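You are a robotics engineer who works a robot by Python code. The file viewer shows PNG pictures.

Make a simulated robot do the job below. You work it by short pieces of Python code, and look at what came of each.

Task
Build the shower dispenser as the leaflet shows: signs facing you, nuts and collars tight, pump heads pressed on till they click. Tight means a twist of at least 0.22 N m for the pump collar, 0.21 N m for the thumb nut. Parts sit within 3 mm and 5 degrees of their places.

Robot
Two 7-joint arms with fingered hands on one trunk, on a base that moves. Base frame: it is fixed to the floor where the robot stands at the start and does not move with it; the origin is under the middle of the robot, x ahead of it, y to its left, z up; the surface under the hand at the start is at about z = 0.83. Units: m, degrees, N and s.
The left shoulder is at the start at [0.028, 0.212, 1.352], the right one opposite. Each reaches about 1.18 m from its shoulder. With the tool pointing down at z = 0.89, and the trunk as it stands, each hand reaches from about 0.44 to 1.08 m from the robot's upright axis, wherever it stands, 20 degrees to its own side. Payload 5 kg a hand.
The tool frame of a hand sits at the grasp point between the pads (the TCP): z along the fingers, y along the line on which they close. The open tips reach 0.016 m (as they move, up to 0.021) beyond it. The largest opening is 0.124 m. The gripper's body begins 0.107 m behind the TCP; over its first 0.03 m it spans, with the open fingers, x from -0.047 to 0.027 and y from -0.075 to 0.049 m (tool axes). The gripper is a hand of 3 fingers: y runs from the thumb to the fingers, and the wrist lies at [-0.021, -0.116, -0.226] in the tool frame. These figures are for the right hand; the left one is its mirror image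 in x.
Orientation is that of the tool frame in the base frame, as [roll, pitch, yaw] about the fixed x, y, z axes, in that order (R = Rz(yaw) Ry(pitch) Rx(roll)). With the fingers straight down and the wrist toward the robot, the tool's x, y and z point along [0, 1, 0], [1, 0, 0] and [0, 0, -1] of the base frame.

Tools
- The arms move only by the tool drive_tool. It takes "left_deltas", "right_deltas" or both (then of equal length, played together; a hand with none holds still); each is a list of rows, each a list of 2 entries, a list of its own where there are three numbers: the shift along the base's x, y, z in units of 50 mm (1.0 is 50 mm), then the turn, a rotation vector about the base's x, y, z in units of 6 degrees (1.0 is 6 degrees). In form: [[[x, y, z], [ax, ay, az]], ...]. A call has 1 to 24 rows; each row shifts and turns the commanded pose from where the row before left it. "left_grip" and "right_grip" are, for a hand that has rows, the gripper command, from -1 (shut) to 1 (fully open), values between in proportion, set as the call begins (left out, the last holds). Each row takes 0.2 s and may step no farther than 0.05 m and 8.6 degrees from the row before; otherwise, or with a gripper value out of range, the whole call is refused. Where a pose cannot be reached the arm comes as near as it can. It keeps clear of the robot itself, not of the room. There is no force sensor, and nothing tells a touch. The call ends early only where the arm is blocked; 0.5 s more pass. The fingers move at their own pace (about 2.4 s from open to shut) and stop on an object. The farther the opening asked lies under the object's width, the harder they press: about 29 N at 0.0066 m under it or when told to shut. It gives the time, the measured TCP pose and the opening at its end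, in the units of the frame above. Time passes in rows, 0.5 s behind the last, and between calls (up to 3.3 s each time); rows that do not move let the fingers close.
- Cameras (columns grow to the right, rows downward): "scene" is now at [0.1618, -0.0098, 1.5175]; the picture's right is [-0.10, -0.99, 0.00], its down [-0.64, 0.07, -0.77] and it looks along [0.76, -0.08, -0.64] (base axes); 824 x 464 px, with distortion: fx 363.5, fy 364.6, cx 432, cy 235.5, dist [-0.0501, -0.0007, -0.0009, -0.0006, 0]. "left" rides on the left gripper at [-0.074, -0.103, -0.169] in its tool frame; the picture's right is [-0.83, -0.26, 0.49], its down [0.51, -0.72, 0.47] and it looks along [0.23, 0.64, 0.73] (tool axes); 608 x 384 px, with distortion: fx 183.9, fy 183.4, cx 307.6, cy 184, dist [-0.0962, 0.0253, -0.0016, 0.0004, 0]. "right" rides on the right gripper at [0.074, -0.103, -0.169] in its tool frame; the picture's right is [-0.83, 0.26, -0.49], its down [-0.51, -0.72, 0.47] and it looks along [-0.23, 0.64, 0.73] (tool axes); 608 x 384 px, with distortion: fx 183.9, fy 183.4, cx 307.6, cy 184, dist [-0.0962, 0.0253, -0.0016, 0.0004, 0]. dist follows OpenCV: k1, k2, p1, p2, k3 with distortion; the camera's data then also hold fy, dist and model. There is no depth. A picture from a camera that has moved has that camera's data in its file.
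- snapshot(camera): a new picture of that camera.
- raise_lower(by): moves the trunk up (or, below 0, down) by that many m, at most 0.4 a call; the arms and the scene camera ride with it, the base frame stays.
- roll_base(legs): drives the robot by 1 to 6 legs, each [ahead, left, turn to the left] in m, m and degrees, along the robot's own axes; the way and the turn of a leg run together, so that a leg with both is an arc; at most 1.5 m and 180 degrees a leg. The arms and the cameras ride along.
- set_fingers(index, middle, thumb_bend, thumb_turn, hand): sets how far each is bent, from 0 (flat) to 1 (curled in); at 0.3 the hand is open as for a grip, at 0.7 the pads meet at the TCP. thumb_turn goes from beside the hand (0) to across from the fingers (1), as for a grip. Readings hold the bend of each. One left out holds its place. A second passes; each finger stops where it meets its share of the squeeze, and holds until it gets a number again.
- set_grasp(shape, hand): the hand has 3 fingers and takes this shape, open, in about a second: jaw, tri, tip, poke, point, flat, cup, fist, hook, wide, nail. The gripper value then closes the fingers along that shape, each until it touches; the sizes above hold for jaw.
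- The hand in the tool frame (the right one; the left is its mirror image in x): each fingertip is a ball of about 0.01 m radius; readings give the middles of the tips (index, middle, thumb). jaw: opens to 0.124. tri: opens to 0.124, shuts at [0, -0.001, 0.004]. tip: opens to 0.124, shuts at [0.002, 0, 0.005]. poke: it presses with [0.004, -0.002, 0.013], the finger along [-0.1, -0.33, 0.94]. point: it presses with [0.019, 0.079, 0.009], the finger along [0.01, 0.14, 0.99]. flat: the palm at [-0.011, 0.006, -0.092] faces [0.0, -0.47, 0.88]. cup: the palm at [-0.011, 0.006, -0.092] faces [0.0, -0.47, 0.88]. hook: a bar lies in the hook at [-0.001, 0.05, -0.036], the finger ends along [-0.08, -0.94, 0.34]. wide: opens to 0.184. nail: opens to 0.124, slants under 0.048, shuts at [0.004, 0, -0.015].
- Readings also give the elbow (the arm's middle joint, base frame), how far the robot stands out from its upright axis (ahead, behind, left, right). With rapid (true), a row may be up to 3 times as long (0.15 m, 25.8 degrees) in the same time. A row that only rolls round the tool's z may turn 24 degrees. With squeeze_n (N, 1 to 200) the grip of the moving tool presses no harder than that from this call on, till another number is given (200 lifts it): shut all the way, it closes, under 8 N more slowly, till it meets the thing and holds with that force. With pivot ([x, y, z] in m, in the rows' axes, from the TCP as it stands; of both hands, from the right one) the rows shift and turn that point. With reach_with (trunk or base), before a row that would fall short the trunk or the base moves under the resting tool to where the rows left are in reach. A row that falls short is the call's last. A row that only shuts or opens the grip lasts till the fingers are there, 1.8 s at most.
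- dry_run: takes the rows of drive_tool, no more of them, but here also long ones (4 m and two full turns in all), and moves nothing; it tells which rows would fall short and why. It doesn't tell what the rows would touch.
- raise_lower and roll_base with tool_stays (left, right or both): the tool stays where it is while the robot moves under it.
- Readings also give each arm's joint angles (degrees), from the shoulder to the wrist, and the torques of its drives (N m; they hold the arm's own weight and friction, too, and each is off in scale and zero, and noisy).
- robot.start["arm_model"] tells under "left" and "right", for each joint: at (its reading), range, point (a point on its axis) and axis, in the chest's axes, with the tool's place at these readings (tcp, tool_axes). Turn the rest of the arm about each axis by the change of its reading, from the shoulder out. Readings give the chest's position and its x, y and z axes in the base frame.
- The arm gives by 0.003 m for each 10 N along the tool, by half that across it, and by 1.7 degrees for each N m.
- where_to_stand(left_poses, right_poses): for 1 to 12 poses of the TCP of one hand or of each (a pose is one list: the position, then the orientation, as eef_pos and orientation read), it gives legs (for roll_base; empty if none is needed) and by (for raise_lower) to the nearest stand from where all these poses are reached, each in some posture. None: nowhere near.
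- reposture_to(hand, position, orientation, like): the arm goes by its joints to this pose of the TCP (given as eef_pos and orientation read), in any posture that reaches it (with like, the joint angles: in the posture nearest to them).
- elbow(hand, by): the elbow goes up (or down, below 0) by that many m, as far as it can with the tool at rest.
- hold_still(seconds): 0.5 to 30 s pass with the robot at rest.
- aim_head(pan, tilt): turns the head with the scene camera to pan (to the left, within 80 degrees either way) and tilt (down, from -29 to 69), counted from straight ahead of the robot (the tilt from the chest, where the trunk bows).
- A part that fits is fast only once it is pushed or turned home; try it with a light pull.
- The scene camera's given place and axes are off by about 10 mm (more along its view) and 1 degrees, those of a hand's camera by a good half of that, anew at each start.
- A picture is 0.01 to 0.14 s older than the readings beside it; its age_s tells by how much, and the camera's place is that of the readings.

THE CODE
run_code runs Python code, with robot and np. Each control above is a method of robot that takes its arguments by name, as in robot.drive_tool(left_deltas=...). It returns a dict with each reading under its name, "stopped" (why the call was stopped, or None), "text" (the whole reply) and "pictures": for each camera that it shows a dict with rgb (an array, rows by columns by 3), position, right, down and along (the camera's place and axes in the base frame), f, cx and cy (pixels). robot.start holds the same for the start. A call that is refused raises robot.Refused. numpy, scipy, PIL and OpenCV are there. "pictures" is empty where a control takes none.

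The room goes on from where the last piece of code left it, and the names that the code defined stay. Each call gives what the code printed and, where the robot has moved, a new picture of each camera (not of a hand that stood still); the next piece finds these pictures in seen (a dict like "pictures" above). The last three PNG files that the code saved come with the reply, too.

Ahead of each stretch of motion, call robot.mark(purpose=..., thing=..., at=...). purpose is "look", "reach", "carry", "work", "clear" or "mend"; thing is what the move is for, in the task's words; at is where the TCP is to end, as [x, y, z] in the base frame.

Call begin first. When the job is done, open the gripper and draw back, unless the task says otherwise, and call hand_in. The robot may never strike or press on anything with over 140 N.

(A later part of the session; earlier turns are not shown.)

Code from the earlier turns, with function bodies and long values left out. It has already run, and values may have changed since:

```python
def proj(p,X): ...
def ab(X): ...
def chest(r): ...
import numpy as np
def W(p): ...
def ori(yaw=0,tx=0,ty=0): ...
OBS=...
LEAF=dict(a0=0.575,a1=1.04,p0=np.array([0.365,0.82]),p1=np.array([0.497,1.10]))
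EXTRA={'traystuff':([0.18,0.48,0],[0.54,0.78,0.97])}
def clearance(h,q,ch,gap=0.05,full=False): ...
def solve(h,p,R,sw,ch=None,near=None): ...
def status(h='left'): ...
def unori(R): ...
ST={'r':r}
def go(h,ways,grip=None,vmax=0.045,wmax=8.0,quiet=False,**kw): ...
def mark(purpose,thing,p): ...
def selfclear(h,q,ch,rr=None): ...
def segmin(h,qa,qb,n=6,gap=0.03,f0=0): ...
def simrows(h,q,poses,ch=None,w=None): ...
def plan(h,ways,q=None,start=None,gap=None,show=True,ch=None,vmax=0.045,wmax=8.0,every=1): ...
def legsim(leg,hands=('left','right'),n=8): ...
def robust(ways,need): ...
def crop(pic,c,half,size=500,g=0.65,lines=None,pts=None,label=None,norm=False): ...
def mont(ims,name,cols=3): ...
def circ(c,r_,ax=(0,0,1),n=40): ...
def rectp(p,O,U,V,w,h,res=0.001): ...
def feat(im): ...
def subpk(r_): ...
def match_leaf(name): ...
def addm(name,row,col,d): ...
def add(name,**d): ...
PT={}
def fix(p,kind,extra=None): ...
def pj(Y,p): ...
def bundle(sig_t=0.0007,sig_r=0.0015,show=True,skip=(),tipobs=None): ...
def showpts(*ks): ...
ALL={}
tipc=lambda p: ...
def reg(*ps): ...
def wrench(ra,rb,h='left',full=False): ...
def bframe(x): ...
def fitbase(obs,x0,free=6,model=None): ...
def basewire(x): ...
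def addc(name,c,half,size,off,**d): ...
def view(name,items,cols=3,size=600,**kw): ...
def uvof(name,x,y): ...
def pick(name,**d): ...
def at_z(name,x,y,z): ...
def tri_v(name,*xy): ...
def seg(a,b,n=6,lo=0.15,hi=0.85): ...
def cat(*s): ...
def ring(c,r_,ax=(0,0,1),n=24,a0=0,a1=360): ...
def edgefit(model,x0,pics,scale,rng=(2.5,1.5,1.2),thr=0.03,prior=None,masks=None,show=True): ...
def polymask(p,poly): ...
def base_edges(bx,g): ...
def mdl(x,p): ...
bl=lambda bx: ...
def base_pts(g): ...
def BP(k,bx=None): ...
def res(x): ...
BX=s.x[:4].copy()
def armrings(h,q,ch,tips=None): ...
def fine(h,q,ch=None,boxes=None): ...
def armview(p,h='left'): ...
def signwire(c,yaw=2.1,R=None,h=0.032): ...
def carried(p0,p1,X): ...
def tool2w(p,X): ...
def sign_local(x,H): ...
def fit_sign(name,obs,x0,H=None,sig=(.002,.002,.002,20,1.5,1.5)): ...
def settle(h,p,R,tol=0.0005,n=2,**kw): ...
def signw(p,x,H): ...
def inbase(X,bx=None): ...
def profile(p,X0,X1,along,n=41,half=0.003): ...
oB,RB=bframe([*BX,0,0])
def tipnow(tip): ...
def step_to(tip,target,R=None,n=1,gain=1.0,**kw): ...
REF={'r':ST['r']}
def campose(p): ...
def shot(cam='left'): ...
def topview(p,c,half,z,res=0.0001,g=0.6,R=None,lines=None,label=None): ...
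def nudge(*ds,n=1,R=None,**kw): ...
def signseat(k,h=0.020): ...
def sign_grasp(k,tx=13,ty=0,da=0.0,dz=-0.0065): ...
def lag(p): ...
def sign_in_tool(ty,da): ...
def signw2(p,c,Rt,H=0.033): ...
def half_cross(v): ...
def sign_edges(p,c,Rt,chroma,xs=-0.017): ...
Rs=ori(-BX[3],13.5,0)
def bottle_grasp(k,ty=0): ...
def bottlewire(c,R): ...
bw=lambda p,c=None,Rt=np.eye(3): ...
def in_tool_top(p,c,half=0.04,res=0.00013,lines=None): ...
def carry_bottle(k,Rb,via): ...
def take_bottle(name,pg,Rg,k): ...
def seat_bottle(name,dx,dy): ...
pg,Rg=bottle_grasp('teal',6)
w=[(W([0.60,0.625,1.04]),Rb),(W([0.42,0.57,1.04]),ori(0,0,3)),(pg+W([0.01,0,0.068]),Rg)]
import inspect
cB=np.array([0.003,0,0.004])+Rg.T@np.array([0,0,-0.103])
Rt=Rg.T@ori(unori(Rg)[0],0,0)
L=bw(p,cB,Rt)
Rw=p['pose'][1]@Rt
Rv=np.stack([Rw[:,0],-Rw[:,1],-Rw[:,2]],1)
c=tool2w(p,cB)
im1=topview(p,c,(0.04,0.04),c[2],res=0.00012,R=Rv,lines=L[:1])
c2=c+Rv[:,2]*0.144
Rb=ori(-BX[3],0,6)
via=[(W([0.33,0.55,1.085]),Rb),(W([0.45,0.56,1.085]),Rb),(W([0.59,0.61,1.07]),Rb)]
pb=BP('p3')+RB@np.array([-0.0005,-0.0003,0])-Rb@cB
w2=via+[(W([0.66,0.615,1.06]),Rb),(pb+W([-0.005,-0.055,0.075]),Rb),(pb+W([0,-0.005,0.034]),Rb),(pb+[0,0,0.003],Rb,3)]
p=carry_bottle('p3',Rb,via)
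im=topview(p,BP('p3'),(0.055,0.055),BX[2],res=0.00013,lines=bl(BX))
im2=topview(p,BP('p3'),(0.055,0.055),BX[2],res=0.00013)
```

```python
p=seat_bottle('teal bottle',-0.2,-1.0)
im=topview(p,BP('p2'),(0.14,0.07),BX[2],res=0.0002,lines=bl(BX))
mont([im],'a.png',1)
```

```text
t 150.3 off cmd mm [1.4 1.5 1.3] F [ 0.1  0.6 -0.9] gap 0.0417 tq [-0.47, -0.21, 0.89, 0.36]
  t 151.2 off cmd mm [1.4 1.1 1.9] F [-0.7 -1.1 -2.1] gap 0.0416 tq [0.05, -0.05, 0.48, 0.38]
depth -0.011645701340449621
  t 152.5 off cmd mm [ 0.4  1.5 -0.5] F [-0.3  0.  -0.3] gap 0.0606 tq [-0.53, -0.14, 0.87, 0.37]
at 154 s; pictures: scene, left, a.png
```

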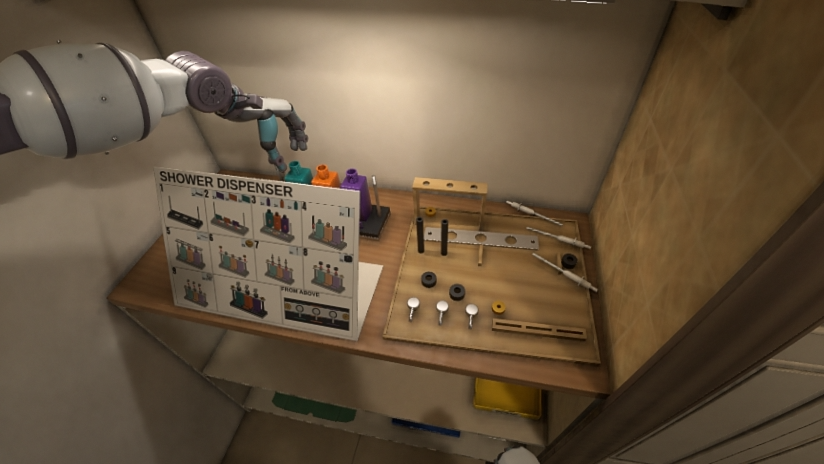

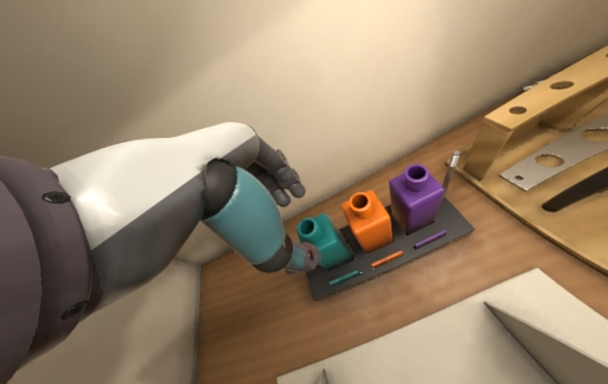

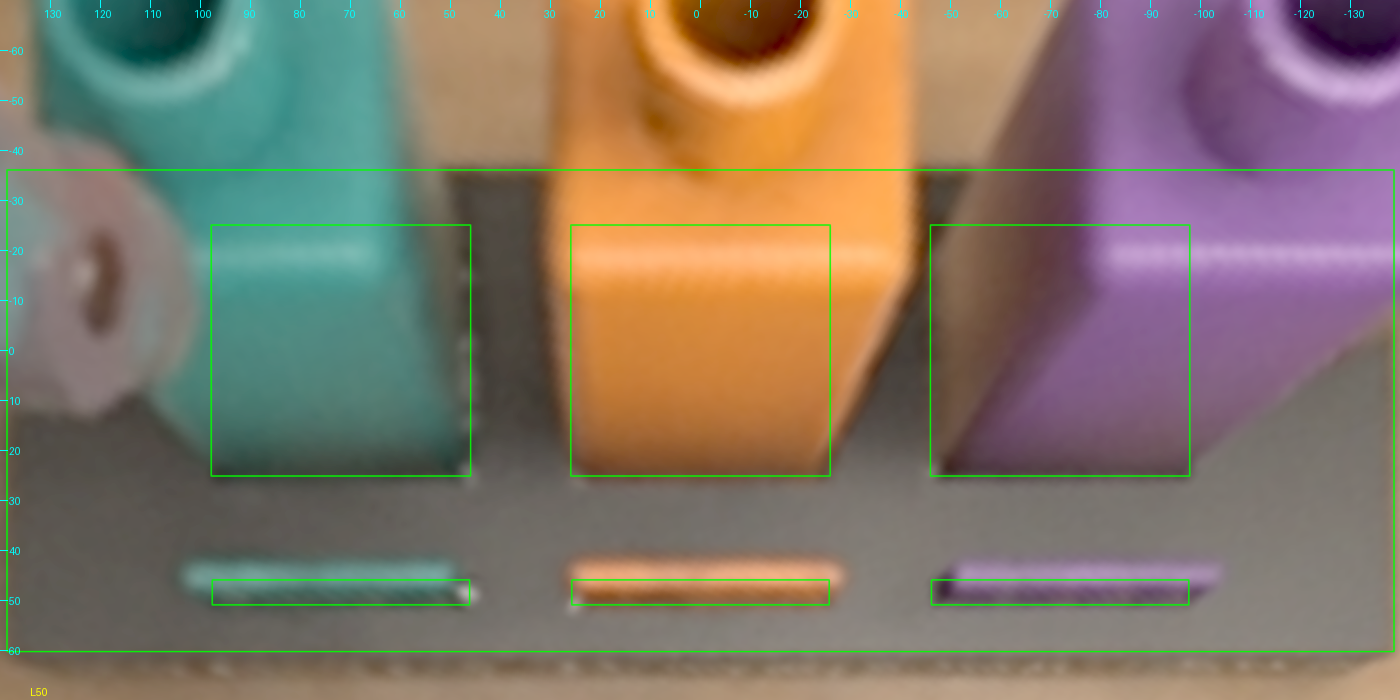

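```python
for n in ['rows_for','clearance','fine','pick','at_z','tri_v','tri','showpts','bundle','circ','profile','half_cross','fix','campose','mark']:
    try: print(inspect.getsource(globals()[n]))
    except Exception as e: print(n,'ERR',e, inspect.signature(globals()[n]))
print(OBS,EXTRA,LEAF)
print({k:ab(v).round(4) for k,v in PT.items()})
```

```text
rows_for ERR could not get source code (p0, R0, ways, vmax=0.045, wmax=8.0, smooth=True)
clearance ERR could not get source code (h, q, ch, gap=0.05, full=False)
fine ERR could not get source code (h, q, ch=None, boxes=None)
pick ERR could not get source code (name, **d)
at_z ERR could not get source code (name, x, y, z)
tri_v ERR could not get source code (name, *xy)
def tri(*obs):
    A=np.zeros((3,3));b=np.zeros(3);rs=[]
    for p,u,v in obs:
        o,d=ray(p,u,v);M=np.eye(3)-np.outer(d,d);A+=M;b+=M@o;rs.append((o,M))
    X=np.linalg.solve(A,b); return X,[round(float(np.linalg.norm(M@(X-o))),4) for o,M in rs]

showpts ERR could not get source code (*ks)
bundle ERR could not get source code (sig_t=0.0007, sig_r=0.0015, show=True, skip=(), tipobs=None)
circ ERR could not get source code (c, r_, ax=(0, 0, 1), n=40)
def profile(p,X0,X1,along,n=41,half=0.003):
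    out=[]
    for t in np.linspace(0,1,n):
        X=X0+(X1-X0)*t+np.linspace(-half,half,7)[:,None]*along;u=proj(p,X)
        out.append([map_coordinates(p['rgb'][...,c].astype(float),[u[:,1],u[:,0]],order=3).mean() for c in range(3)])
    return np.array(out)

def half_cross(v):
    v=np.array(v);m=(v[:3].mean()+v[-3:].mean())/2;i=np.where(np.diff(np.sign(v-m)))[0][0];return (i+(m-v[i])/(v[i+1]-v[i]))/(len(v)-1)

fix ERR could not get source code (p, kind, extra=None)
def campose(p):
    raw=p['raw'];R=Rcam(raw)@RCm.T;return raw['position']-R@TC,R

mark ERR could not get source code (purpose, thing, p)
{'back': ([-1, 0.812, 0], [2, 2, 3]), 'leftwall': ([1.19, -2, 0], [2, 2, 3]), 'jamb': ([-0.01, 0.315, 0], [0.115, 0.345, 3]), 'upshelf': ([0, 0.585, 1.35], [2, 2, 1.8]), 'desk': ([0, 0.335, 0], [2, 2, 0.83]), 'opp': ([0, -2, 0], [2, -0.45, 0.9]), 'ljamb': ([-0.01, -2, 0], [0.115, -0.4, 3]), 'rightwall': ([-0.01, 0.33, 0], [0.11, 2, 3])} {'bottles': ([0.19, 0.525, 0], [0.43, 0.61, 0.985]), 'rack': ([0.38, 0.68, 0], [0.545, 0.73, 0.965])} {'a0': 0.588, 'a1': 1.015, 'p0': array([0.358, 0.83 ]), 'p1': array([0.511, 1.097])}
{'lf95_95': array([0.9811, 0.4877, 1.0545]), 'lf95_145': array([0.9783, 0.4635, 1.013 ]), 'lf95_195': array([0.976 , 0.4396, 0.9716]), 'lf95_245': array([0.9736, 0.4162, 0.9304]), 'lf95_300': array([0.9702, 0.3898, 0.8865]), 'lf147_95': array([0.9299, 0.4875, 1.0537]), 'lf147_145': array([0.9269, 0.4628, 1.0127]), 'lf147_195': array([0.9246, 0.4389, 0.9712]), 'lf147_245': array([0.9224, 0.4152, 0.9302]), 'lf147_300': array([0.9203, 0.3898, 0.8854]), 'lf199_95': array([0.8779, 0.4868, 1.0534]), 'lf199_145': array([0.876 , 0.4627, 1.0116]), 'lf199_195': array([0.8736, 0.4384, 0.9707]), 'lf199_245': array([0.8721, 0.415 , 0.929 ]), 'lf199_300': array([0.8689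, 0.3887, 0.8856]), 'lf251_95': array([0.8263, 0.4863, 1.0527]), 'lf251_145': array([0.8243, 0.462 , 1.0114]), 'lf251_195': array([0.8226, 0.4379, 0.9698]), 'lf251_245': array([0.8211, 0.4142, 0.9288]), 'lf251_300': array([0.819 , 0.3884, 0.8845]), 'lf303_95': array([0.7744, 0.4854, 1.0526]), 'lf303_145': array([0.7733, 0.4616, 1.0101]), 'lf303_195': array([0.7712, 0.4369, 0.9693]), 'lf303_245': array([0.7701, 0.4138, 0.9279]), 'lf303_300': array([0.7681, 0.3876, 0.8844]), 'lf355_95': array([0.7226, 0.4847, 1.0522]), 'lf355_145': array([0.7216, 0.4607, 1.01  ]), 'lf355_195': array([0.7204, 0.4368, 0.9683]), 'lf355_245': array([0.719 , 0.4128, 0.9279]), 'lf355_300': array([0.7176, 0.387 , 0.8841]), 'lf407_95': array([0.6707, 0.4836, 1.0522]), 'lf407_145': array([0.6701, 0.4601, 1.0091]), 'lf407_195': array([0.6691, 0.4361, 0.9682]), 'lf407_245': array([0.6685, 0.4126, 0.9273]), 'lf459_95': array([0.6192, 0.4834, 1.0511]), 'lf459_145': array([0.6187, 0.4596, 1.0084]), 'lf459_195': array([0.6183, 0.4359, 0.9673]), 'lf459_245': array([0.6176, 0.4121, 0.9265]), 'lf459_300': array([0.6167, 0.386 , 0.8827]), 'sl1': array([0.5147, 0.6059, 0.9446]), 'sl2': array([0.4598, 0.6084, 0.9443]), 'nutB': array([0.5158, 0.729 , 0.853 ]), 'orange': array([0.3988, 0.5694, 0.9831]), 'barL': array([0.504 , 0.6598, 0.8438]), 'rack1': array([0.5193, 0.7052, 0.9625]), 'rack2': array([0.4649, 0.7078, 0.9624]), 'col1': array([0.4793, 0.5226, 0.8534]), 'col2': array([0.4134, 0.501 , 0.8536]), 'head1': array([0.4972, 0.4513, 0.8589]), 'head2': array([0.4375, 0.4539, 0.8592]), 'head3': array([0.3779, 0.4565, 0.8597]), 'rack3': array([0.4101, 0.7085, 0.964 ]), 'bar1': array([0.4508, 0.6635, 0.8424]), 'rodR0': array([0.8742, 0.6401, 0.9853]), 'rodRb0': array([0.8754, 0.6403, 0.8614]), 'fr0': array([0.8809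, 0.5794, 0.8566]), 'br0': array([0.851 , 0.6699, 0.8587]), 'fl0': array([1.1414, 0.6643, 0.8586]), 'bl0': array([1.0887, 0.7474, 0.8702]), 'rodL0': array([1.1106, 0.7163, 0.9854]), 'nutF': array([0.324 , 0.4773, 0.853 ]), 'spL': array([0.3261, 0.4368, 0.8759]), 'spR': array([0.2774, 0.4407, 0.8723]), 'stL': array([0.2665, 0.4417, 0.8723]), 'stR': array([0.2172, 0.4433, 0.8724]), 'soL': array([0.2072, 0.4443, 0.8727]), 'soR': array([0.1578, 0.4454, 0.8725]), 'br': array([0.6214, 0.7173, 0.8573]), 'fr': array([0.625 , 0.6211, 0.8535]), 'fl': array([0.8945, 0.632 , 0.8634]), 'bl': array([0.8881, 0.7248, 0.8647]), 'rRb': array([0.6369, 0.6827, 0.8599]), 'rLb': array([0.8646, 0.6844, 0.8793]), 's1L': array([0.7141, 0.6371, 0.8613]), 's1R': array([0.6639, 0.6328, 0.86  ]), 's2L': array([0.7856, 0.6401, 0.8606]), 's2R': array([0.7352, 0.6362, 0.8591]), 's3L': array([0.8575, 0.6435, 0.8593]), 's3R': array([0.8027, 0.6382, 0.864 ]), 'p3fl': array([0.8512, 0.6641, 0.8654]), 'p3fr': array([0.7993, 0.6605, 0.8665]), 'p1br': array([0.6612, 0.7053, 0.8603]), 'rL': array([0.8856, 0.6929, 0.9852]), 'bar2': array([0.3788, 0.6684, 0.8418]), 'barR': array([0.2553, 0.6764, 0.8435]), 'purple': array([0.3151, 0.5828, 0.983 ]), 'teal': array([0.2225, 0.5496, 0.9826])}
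at 154 s; pictures: none, as the robot has not moved
```

```python
EXTRA.pop('bottles',None)
EXTRA['rack']=([0.38,0.685,0],[0.545,0.73,0.965])
rR=W([0.6366,0.6815,0.9854]);rL=W([0.8852,0.6926,0.9854])
best=[]
for n,p in ALL.items():
    if n[0]!='L':continue
    for k,X in (('sl1',PT['sl1']),('rR',rR),('rL',rL)):
        u=proj(p,X[None])[0];d=np.linalg.norm(X-p['position'])
        if 10<u[0]<600 and 10<u[1]<374 and (X-p['position'])@p['along']>0: best.append((k,round(d,3),n,u.round(0)))
for k in ('sl1','rR','rL'): print(sorted([b[1:] for b in best if b[0]==k and int(b[2][1:])>12],key=lambda x:x[0])[:8])
gS=np.array([0.004,0.0015,0.004])
Rs=ori(-2.5,0,0)
pS=PT['sl1']+[0,0,-0.027]-Rs@gS
top=rR+[0,0,0.079+0.003]-Rs@gS
w=[(W([0.66,0.63,1.04]),Rs),(pS+[0,0,0.08],Rs),(pS,Rs),(pS+[0,0,0.12],Rs),(top+W([-0.03,-0.02,0.0]),Rs),(top,Rs),(top-[0,0,0.13],Rs)]
q=plan('left',w,gap=0.03)
```

```text
Traceback (most recent call last):
  File "code87", line 9, in <module>
    if 10<u[0]<600 and 10<u[1]<374 and (X-p['position'])@p['along']>0: best.append((k,round(d,3),n,u.round(0)))
          ~^^^
IndexError: invalid index to scalar variable.
at 154 s; pictures: none, as the robot has not moved
```

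```python
best=[]
for n,p in ALL.items():
    if n[0]!='L':continue
    for k,X in (('sl1',PT['sl1']),('rR',rR),('rL',rL)):
        u=np.ravel(proj(p,X));d=np.linalg.norm(X-p['position'])
        if 10<u[0]<600 and 10<u[1]<374 and (X-p['position'])@p['along']>0: best.append((k,round(d,3),n,u.round(0).tolist()))
for k in ('sl1','rR','rL'): print(sorted([b[1:] for b in best if b[0]==k and int(b[2][1:])>12],key=lambda x:x[0])[:8])
gS=np.array([0.004,0.0015,0.004])
Rs=ori(-2.5,0,0)
pS=PT['sl1']+[0,0,-0.027]-Rs@gS
top=rR+[0,0,0.079+0.003]-Rs@gS
w=[(W([0.66,0.63,1.04]),Rs),(pS+[0,0,0.08],Rs),(pS,Rs),(pS+[0,0,0.12],Rs),(top+W([-0.03,-0.02,0.0]),Rs),(top,Rs),(top-[0,0,0.13],Rs)]
q=plan('left',w,gap=0.03)
```

```text
[(np.float64(0.159), 'L22', [500.0, 112.0]), (np.float64(0.163), 'L21', [494.0, 114.0]), (np.float64(0.165), 'L20', [495.0, 118.0]), (np.float64(0.168), 'L18', [498.0, 116.0]), (np.float64(0.168), 'L19', [498.0, 116.0]), (np.float64(0.17), 'L17', [488.0, 121.0]), (np.float64(0.197), 'L23', [477.0, 150.0]), (np.float64(0.213), 'L45', [507.0, 194.0])]
[(np.float64(0.139), 'L22', [263.0, 115.0]), (np.float64(0.143), 'L20', [269.0, 121.0]), (np.float64(0.143), 'L21', [265.0, 117.0]), (np.float64(0.144), 'L18', [273.0, 119.0]), (np.float64(0.144), 'L19', [273.0, 119.0]), (np.float64(0.148), 'L17', [273.0, 124.0]), (np.float64(0.162), 'L28', [397.0, 60.0]), (np.float64(0.167), 'L23', [297.0, 149.0])]
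[(np.float64(0.189), 'L33', [167.0, 190.0]), (np.float64(0.19), 'L34', [165.0, 188.0]), (np.float64(0.193), 'L32', [173.0, 194.0]), (np.float64(0.217), 'L49', [246.0, 233.0]), (np.float64(0.218), 'L28', [119.0, 205.0]), (np.float64(0.222), 'L27', [127.0, 205.0]), (np.float64(0.238), 'L29', [168.0, 219.0]), (np.float64(0.255), 'L50', [272.0, 244.0])]
0 [0.796 0.679 1.021] elb [0.99 0.17 1.36] sw 103 lim j3 37 (0.056, 'upshelf', 'wrist') self 0.36
1 [0.762 0.667 1.025] elb [0.99 0.17 1.37] sw 103 lim j3 36 (0.054, 'upshelf', 'wrist') self 0.36
2 [0.728 0.655 1.03 ] elb [0.99 0.18 1.37] sw 103 lim j3 36 (0.053, 'upshelf', 'wrist') self 0.36
3 [0.694 0.642 1.035] elb [0.98 0.18 1.37] sw 103 lim j3 36 (0.055, 'upshelf', 'wrist') self 0.35
4 [0.66 0.63 1.04] elb [0.97 0.2  1.38] sw 102 lim j3 36 (0.051, 'leaflet', 'hand') self 0.35
5 [0.623 0.624 1.03 ] elb [0.96 0.22 1.37] sw 103 lim j4 35 (0.043, 'leaflet', 'hand') self 0.35
6 [0.585 0.617 1.021] elb [0.94 0.24 1.37] sw 103 lim j4 34 (0.036, 'leaflet', 'hand') self 0.34
7 [0.548 0.611 1.011] elb [0.93 0.26 1.36] sw 103 lim j4 33 (0.038, 'leaflet', 'hand') self 0.33
8 [0.511 0.604 1.002] elb [0.9  0.28 1.36] sw 102 lim j4 32 (0.048, 'leaflet', 'hand') self 0.33
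9 [0.511 0.604 0.962] elb [0.9  0.28 1.34] sw 103 lim j4 34 (0.027, 'leaflet', 'hand') self 0.33
10 [0.511 0.604 0.922] elb [0.89 0.29 1.32] sw 103 lim j3 36 (0.016, 'leaflet', 'hand') self 0.32
11 [0.511 0.604 0.962] elb [0.9  0.28 1.34] sw 103 lim j4 34 (0.027, 'leaflet', 'hand') self 0.33
12 [0.511 0.604 1.002] elb [0.9  0.28 1.36] sw 103 lim j4 32 (0.048, 'leaflet', 'hand') self 0.33
13 [0.511 0.604 1.042] elb [0.91 0.27 1.38] sw 102 lim j4 31 (0.067, 'leaflet', 'hand') self 0.33
14 [0.541 0.623 1.052] elb [0.92 0.26 1.38] sw 102 lim j4 34 (0.054, 'upshelf', 'wrist') self 0.33
15 [0.572 0.641 1.061] elb [0.93 0.25 1.39] sw 102 lim j4 37 (0.034, 'upshelf', 'wrist') self 0.34
16 [0.603 0.66  1.071] elb [0.94 0.24 1.39] sw 102 lim j3 38 (0.014, 'upshelf', 'wrist') self 0.34
17 [0.633 0.68  1.071] elb [0.94 0.24 1.39] sw 102 lim j3 38 (0.005, 'upshelf', 'wrist') self 0.34
18 [0.633 0.68  1.028] elb [0.94 0.24 1.37] sw 103 lim j3 37 (0.046, 'upshelf', 'wrist') self 0.34
19 [0.633 0.68  0.985] elb [0.93 0.25 1.35] sw 104 lim j3 36 (0.069, 'leaflet', 'cam') self 0.34
20 [0.633 0.68  0.941] elb [0.93 0.25 1.33] sw 105 lim j3 36 (0.036, 'leaflet', 'wrist') self 0.34
rows 21 worst (0.005, 'upshelf', 'wrist') joint margin 31 q end [ 103.   48. -111.   96.   52.  -45.   64.]
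at 154 s; pictures: none, as the robot has not moved
```

```python
ch=chest(ST['r'])
def clr(p,R,sw=103,gap=0.013):
    q=solve('left',p,R,sw)
    if isinstance(q,tuple): q=q[0]
    if q is None: return None
    return clearance('left',q,ch,gap)
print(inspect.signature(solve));print(solve('left',top,Rs,103))
for rod,nm in ((rR,'R'),(rL,'L')):
  for hgt in (0.06,0.07,0.08):
    for tx in (0,-5,-10):
        R=ori(-2.5,tx,0);t=rod+[0,0,hgt+0.003]-R@gS
        print(nm,hgt,tx,clr(t,R),clr(t-[0,0,0.13],R))
view('a',[(ALL['L22'],PT['sl1'],22,dict(norm=True)),(ALL['L22'],rR-[0,0,0.008],22,dict(norm=True)),(ALL['L23'],PT['sl1'],22,dict(norm=True)),(ALL['L45'],PT['sl1'],22,dict(norm=True)),(ALL['L33'],rL-[0,0,0.008],22,dict(norm=True)),(ALL['L28'],rR-[0,0,0.008],22,dict(norm=True))],3,500)
```

```text
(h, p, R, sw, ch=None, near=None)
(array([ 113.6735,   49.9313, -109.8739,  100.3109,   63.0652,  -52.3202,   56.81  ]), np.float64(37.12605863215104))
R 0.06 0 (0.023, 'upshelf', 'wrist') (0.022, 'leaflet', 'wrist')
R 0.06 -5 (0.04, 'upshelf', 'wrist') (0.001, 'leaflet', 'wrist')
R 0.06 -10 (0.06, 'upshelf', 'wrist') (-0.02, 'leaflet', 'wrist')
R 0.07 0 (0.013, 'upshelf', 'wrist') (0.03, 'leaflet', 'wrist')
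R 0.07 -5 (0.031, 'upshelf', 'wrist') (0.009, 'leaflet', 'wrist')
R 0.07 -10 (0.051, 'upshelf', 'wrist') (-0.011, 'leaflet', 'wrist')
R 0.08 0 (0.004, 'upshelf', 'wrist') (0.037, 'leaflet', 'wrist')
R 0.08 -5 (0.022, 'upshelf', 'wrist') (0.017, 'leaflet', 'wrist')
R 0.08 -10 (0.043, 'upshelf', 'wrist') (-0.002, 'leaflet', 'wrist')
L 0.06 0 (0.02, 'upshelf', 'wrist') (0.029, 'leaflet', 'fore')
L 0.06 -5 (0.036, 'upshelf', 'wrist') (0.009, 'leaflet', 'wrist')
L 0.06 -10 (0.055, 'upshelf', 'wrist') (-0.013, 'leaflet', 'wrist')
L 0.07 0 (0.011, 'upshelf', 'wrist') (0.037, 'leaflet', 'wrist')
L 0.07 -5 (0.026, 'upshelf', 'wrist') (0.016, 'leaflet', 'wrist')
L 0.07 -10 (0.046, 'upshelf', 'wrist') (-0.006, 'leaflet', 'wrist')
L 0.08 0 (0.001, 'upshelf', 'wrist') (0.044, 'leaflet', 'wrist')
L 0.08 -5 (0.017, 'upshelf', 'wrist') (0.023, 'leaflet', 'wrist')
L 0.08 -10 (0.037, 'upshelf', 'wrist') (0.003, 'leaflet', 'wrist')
at 154 s; pictures: a.png
```

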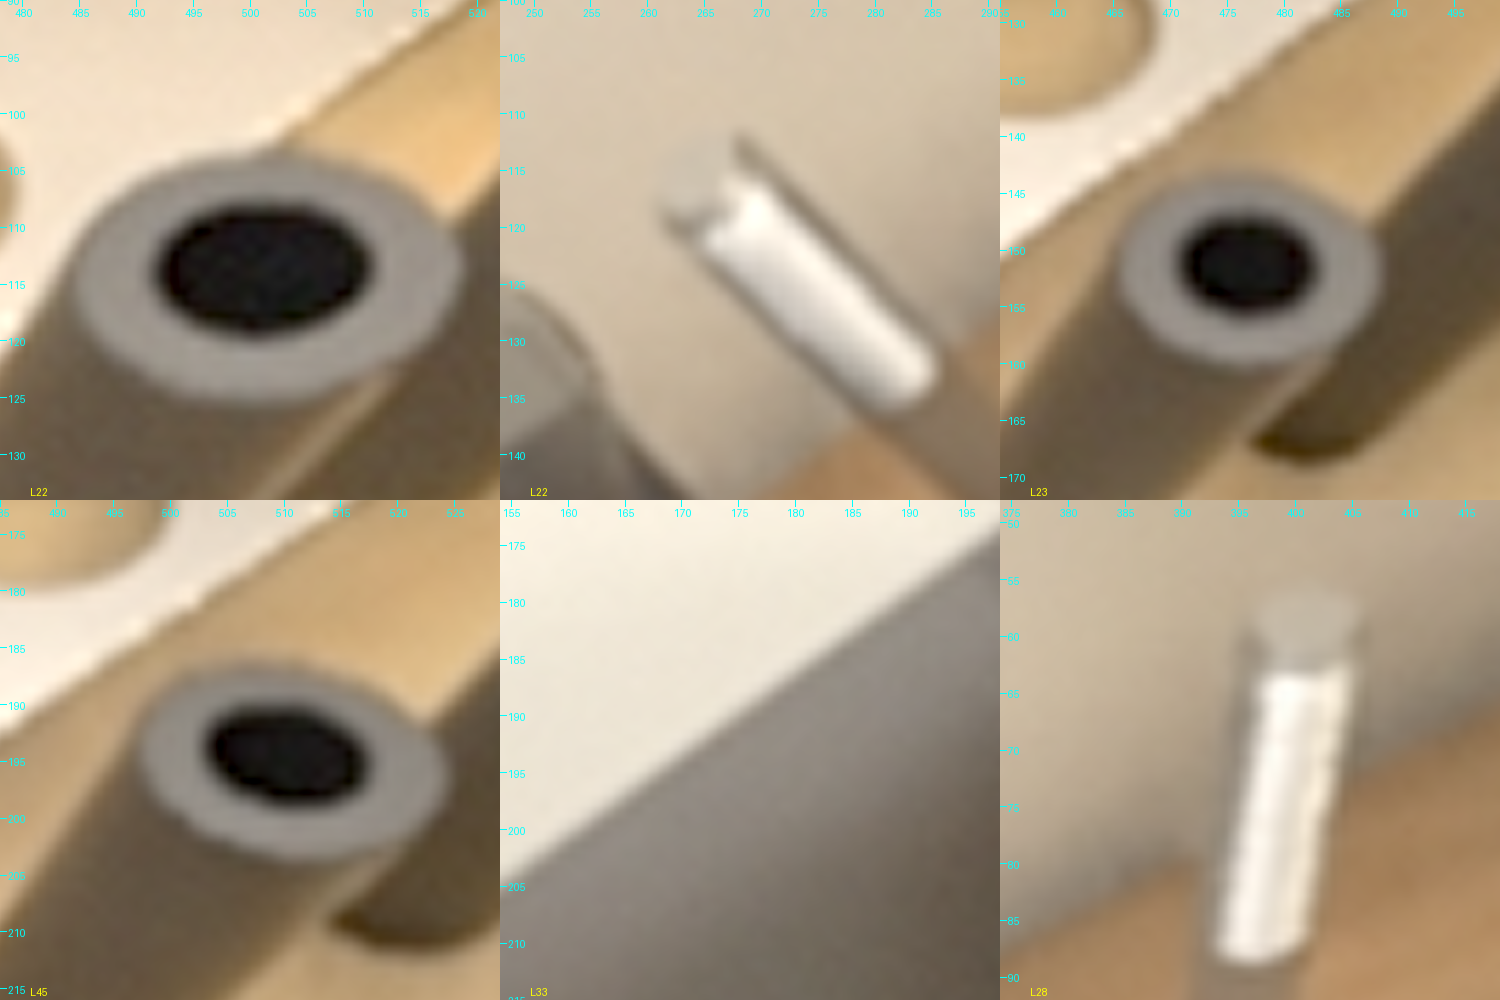

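```python
ims=[]
for n,k in (('L22','sl1'),('L23','sl1'),('L45','sl1'),('L23','sl2'),('L45','sl2')):
    X=PT[k];ims.append(topview(ALL[n],X,(0.012,0.012),X[2],res=0.00005,lines=[circ(X,0.0035),circ(X,0.007)],label=n+k))
ims.append(topview(ALL['L28'],rR,(0.012,0.012),rR[2],res=0.00005,lines=[circ(rR,0.003)],g=1.5))
mont(ims,'a.png',3)
```

```text
at 154 s; pictures: a.png
```

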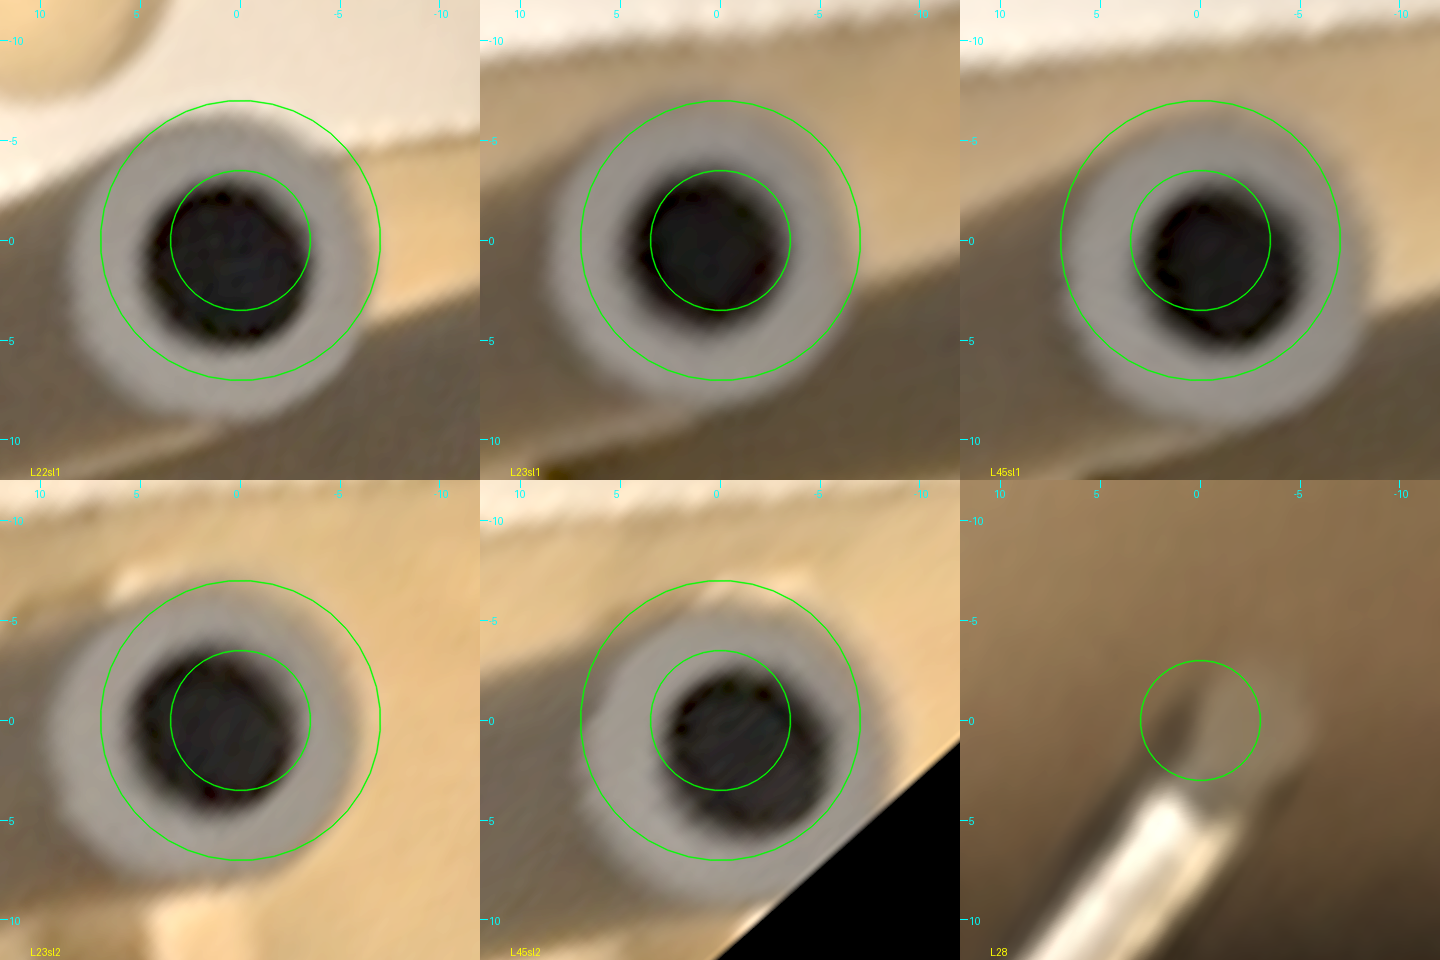

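```python
for n,p in ALL.items():
    if n[0]=='L' and 'tips' in p: print(n,round(p['tips'][0][1]-p['tips'][2][1]-0.02,4),end='; ')
def cyl(c0,c1,r,campos):
    ax=c1-c0;ax/=np.linalg.norm(ax);s=np.cross(ax,c0-campos);s/=np.linalg.norm(s)
    return [circ(c0,r,ax),circ(c1,r,ax),np.array([c0+s*r,c1+s*r]),np.array([c0-s*r,c1-s*r])]
its=[]
for n in ('L23','L28','L33'):
    p=ALL[n];L=cyl(tool2w(p,gS+[0,0,0.062]),tool2w(p,gS-[0,0,0.044]),0.0076,p['position'])+[circ(tool2w(p,gS+[0,0,0.08]),0.0076,p['pose'][1][:,2])]
    its.append((p,tool2w(p,[0,0,0.03]),50,dict(lines=L,norm=True)))
view('a',its,3,550)
```

```text
L4 0.0547; L5 0.0547; L6 -0.006; L7 -0.0203; L8 -0.0203; L9 -0.028; L10 -0.028; L11 -0.028; L12 0.043; L13 0.043; L14 0.0225; L15 0.0016; L16 0.0002; L17 -0.0005; L18 -0.0005; L19 -0.0005; L20 -0.0005; L21 -0.0005; L22 -0.0009; L23 0.0176; L24 0.0171; L25 0.0144; L26 -0.0009; L27 -0.001; L28 -0.001; L29 0.0163; L30 0.0171; L31 -0.0037; L32 -0.0051; L33 -0.0045; L34 -0.0056; L35 0.017; L36 0.0622; L37 0.0427; L38 0.0451; L39 0.0451; L40 0.0455; L41 0.0455; L42 0.0635; L43 0.0635; L44 0.0456; L45 0.0445; L46 0.0626; L47 0.0633; L48 0.0443; L49 0.0441; L50 0.0629;
at 154 s; pictures: a.png
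```

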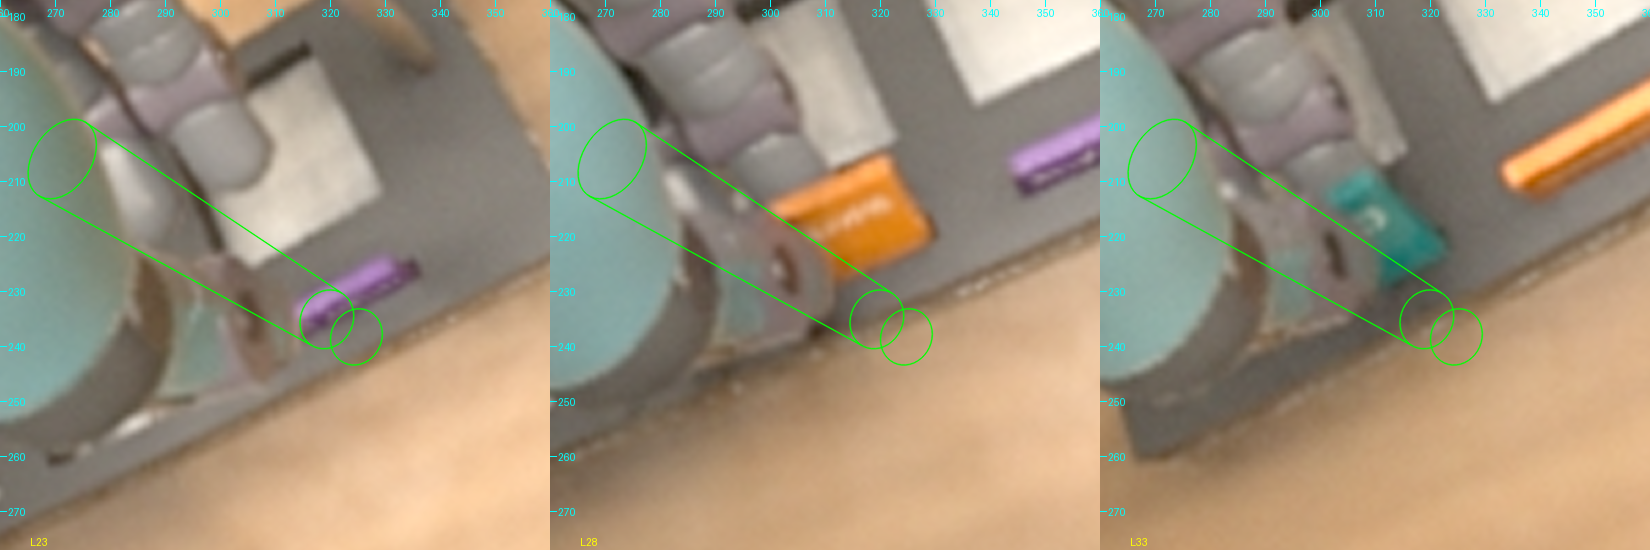

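```python
SL={'sl1':W([0.5147,0.6050,0.9446]),'sl2':W([0.4598,0.6076,0.9446])}
Rs=ori(18,0,0);HG=0.063
pS=SL['sl1']+[0,0,-0.1056+HG]-Rs@gS
w=[(W([0.66,0.645,1.04]),ori(8,0,2)),(pS+[0,0,0.10],Rs),(pS+[0,0,0.065],Rs,2)]
q=plan('left',w+[(pS,Rs)],gap=0.04,every=2)
mark('reach','black sleeve',pS)
go('left',w,grip=-0.33)
p=shot();print(lag(p))
X=SL['sl1']
mont([topview(p,X,(0.02,0.02),X[2],res=0.00008,lines=[circ(X,0.0045),circ(X,0.0076)]),topview(p,SL['sl2'],(0.02,0.02),X[2],res=0.00008,lines=[circ(SL['sl2'],0.0045),circ(SL['sl2'],0.0076)]),topview(p,X,(0.02,0.02),0.839,res=0.00008,lines=[circ(X-[0,0,0.1056],0.0076)])],'a.png',3)
```

```text
0 [0.787 0.68  1.022] elb [0.99 0.17 1.36] sw 103 lim j3 36 (0.055, 'upshelf', 'wrist') self 0.36
2 [0.702 0.657 1.034] elb [0.98 0.19 1.37] sw 103 lim j3 37 (0.051, 'upshelf', 'wrist') self 0.35
4 [0.623 0.635 1.032] elb [0.95 0.23 1.37] sw 103 lim j4 36 (0.055, 'leaflet', 'hand') self 0.34
6 [0.548 0.615 1.014] elb [0.9  0.28 1.37] sw 103 lim j4 33 (0.044, 'leaflet', 'hand') self 0.33
8 [0.51  0.605 0.988] elb [0.87 0.3  1.35] sw 103 lim j4 33 (0.055, 'leaflet', 'hand') self 0.32
10 [0.51  0.605 0.939] elb [0.87 0.31 1.33] sw 103 lim j4 35 (0.043, 'leaflet', 'hand') self 0.32
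11 [0.51  0.605 0.906] elb [0.86 0.31 1.31] sw 104 lim j3 35 (0.036, 'leaflet', 'fore') self 0.31
rows 12 worst (0.036, 'leaflet', 'fore') joint margin 33 q end [ 100.   37. -112.  107.   39.  -70.  102.]
t 157.0 stop None | left tcp [0.5111 0.6042 0.9725] ori [18.1 -0.1  0.1] gap 0.0423 sw 102 q [ 103.6   38.7 -109.6  110.    44.3  -73.6   99. ] tq [39.05, -2.76, 19.91, 1.56, -1.18, -0.41, 0.34] (0.053, 'leaflet', 'hand')
   err mm [ 0.6 -0.6  1.5] deg [-0.13 -0.06  0.1 ]
[0.6 0.4 1. ]
at 157 s; pictures: scene, left, a.png
```

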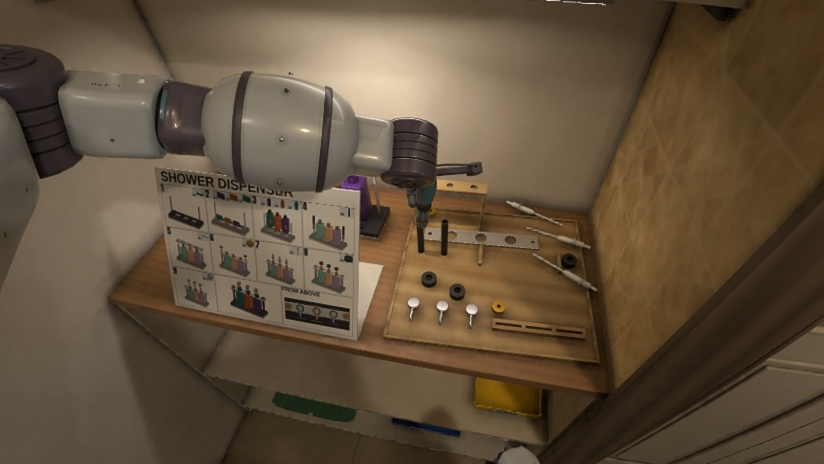

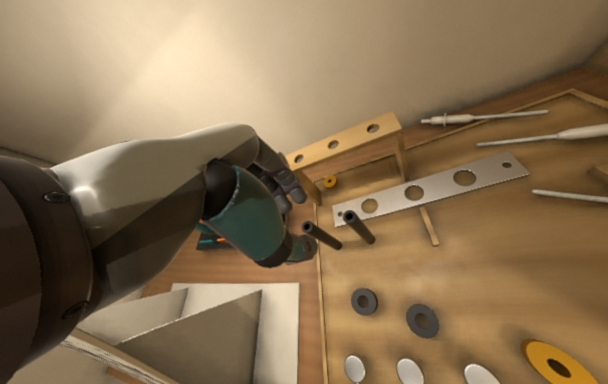

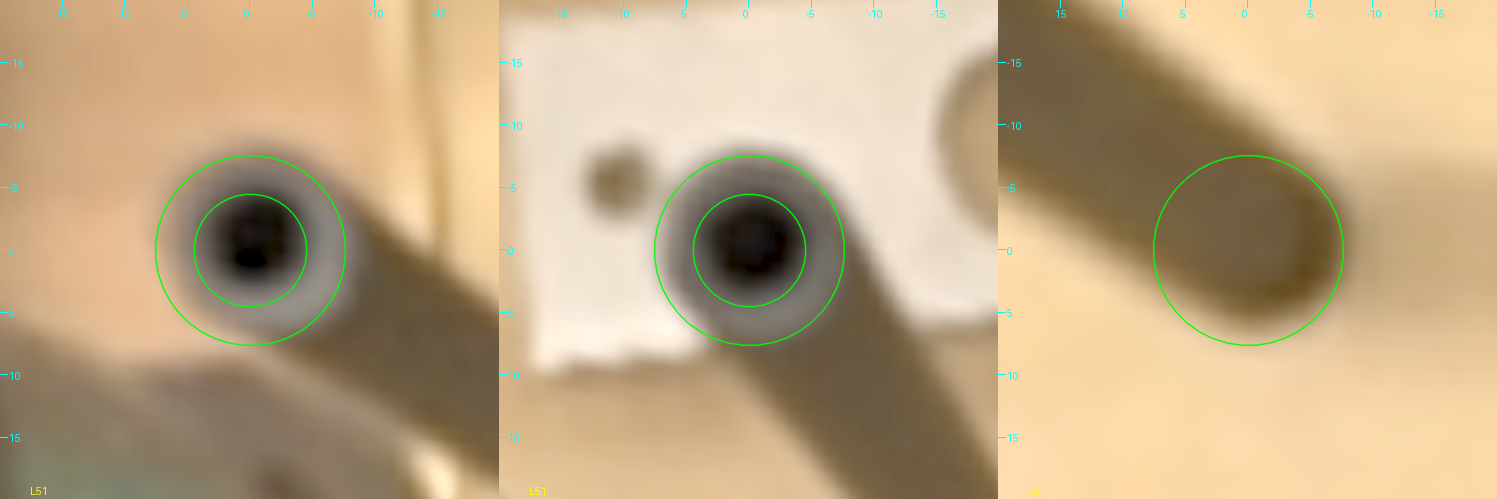

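```python
pS=pS+W([-0.0007,0.0005,0])
go('left',[(pS+[0,0,0.015],Rs,2),(pS,Rs,2)],grip=-0.5,quiet=True);REF['r']=ST['r'];pA=shot()
go('left',[(pS,Rs,1)],grip=-1,squeeze_n=8);print(ST['r']['left_fingertips'],wrench(REF['r'],ST['r']))
pB=shot()
X=SL['sl1']
def slw(p,c0=None,c1=None):
    return cyl(tool2w(p,gS+[0,0,HG] if c0 is None else c0),tool2w(p,gS+[0,0,HG-0.1056] if c1 is None else c1),0.0076,p['position'])
view('a',[(q,tool2w(q,[0,0,0.02]),40,dict(lines=slw(q),norm=True)) for q in (pA,pB)],2,700)
print(lag(pA),lag(pB))
```

```text
t 160.0 stop None | left tcp [0.509  0.6042 0.9061] ori [18.1 -0.1  0.1] gap 0.0058 sw 103 q [  99.1   37.1 -111.9  106.8   39.1  -70.7  101.9] tq [38.91, -2.64, 19.68, 2.19, -1.39, -0.48, 0.38] (0.037, 'leaflet', 'fore')
   err mm [-0.8 -1.1  0.1] deg [-0.13 -0.06  0.1 ]
[[-0.0092, 0.011, 0.005], [0.0162, 0.0123, 0.0052], [-0.0001, -0.0119, 0.0034]] [0.2 0.3 0.1]
[-0.5 -0.1  0.4] [-0.4 -0.5  0.4]
at 160 s; pictures: scene, left, a.png
```

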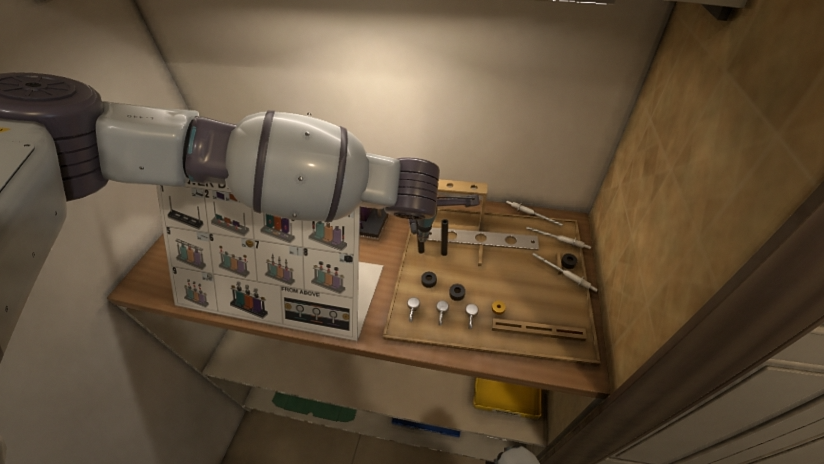

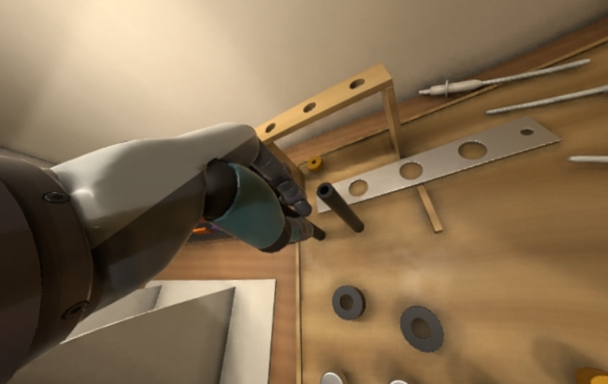

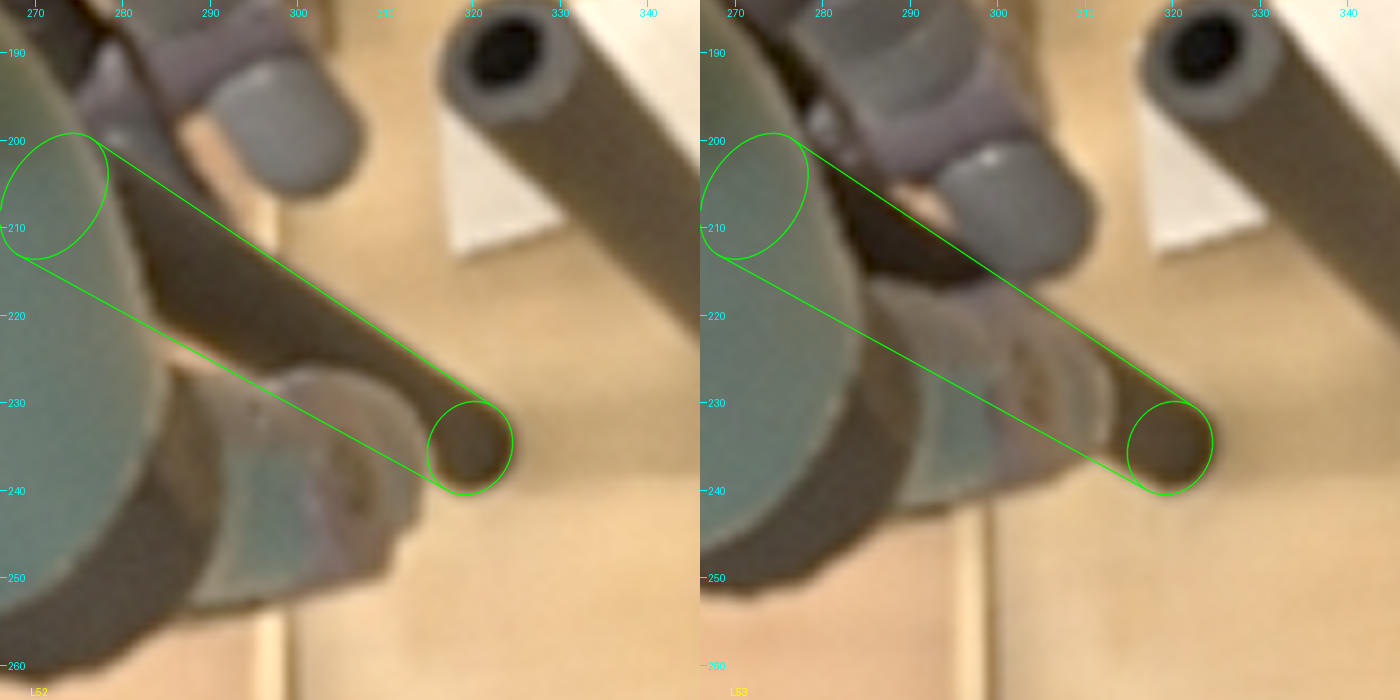

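```python
cS=gS+np.array([0,0,HG])
Rr=ori(-8,0,0)
top=rR+[0,0,0.005]-Rr@cS
w=[(pS+[0,0,0.02],Rs,2),(pS+W([0.01,0.005,0.10]),Rs),(top+W([-0.04,-0.025,0.003]),ori(0,0,0)),(top,Rr,3)]
q=plan('left',w,gap=0.012,show=False)
mark('carry','black sleeve',top-[0,0,0.13])
go('left',w);REF['r']=ST['r']
p=shot();s=shot('scene');print(lag(p))
def rodw(p,r): return cyl(r,r-[0,0,0.1285],0.0033,p['position'])
def slw2(q,p): return cyl(tool2w(p,cS),tool2w(p,cS-[0,0,0.1056]),0.0076,q['position'])
view('a',[(p,rR-[0,0,0.03],35,dict(lines=slw2(p,p)+rodw(p,rR),norm=True)),(p,rR-[0,0,0.03],35,dict(norm=True)),(s,rR,25,dict(lines=slw2(s,p)+rodw(s,rR),norm=True)),(s,rR,25,dict(norm=True))],2,700)
```

```text
rows 10 worst (0.017, 'upshelf', 'wrist') joint margin 34 q end [ 112.   50. -110.   99.   65.  -48.   50.]
t 163.2 stop None | left tcp [0.6329 0.6788 1.0567] ori [-7.7 -0.3  0.3] gap 0.0052 sw 102 q [ 111.5   50.8 -108.8   99.5   64.7  -48.7   50.1] tq [38.87, -5.35, 21.72, -0.48, -0.8, 0.42, 0.45] (0.018, 'upshelf', 'wrist')
   err mm [ 0.1 -0.6 -0.7] deg [-0.26 -0.34  0.3 ]
[-0.8  0.6  1.4]
at 163 s; pictures: scene, left, a.png
```

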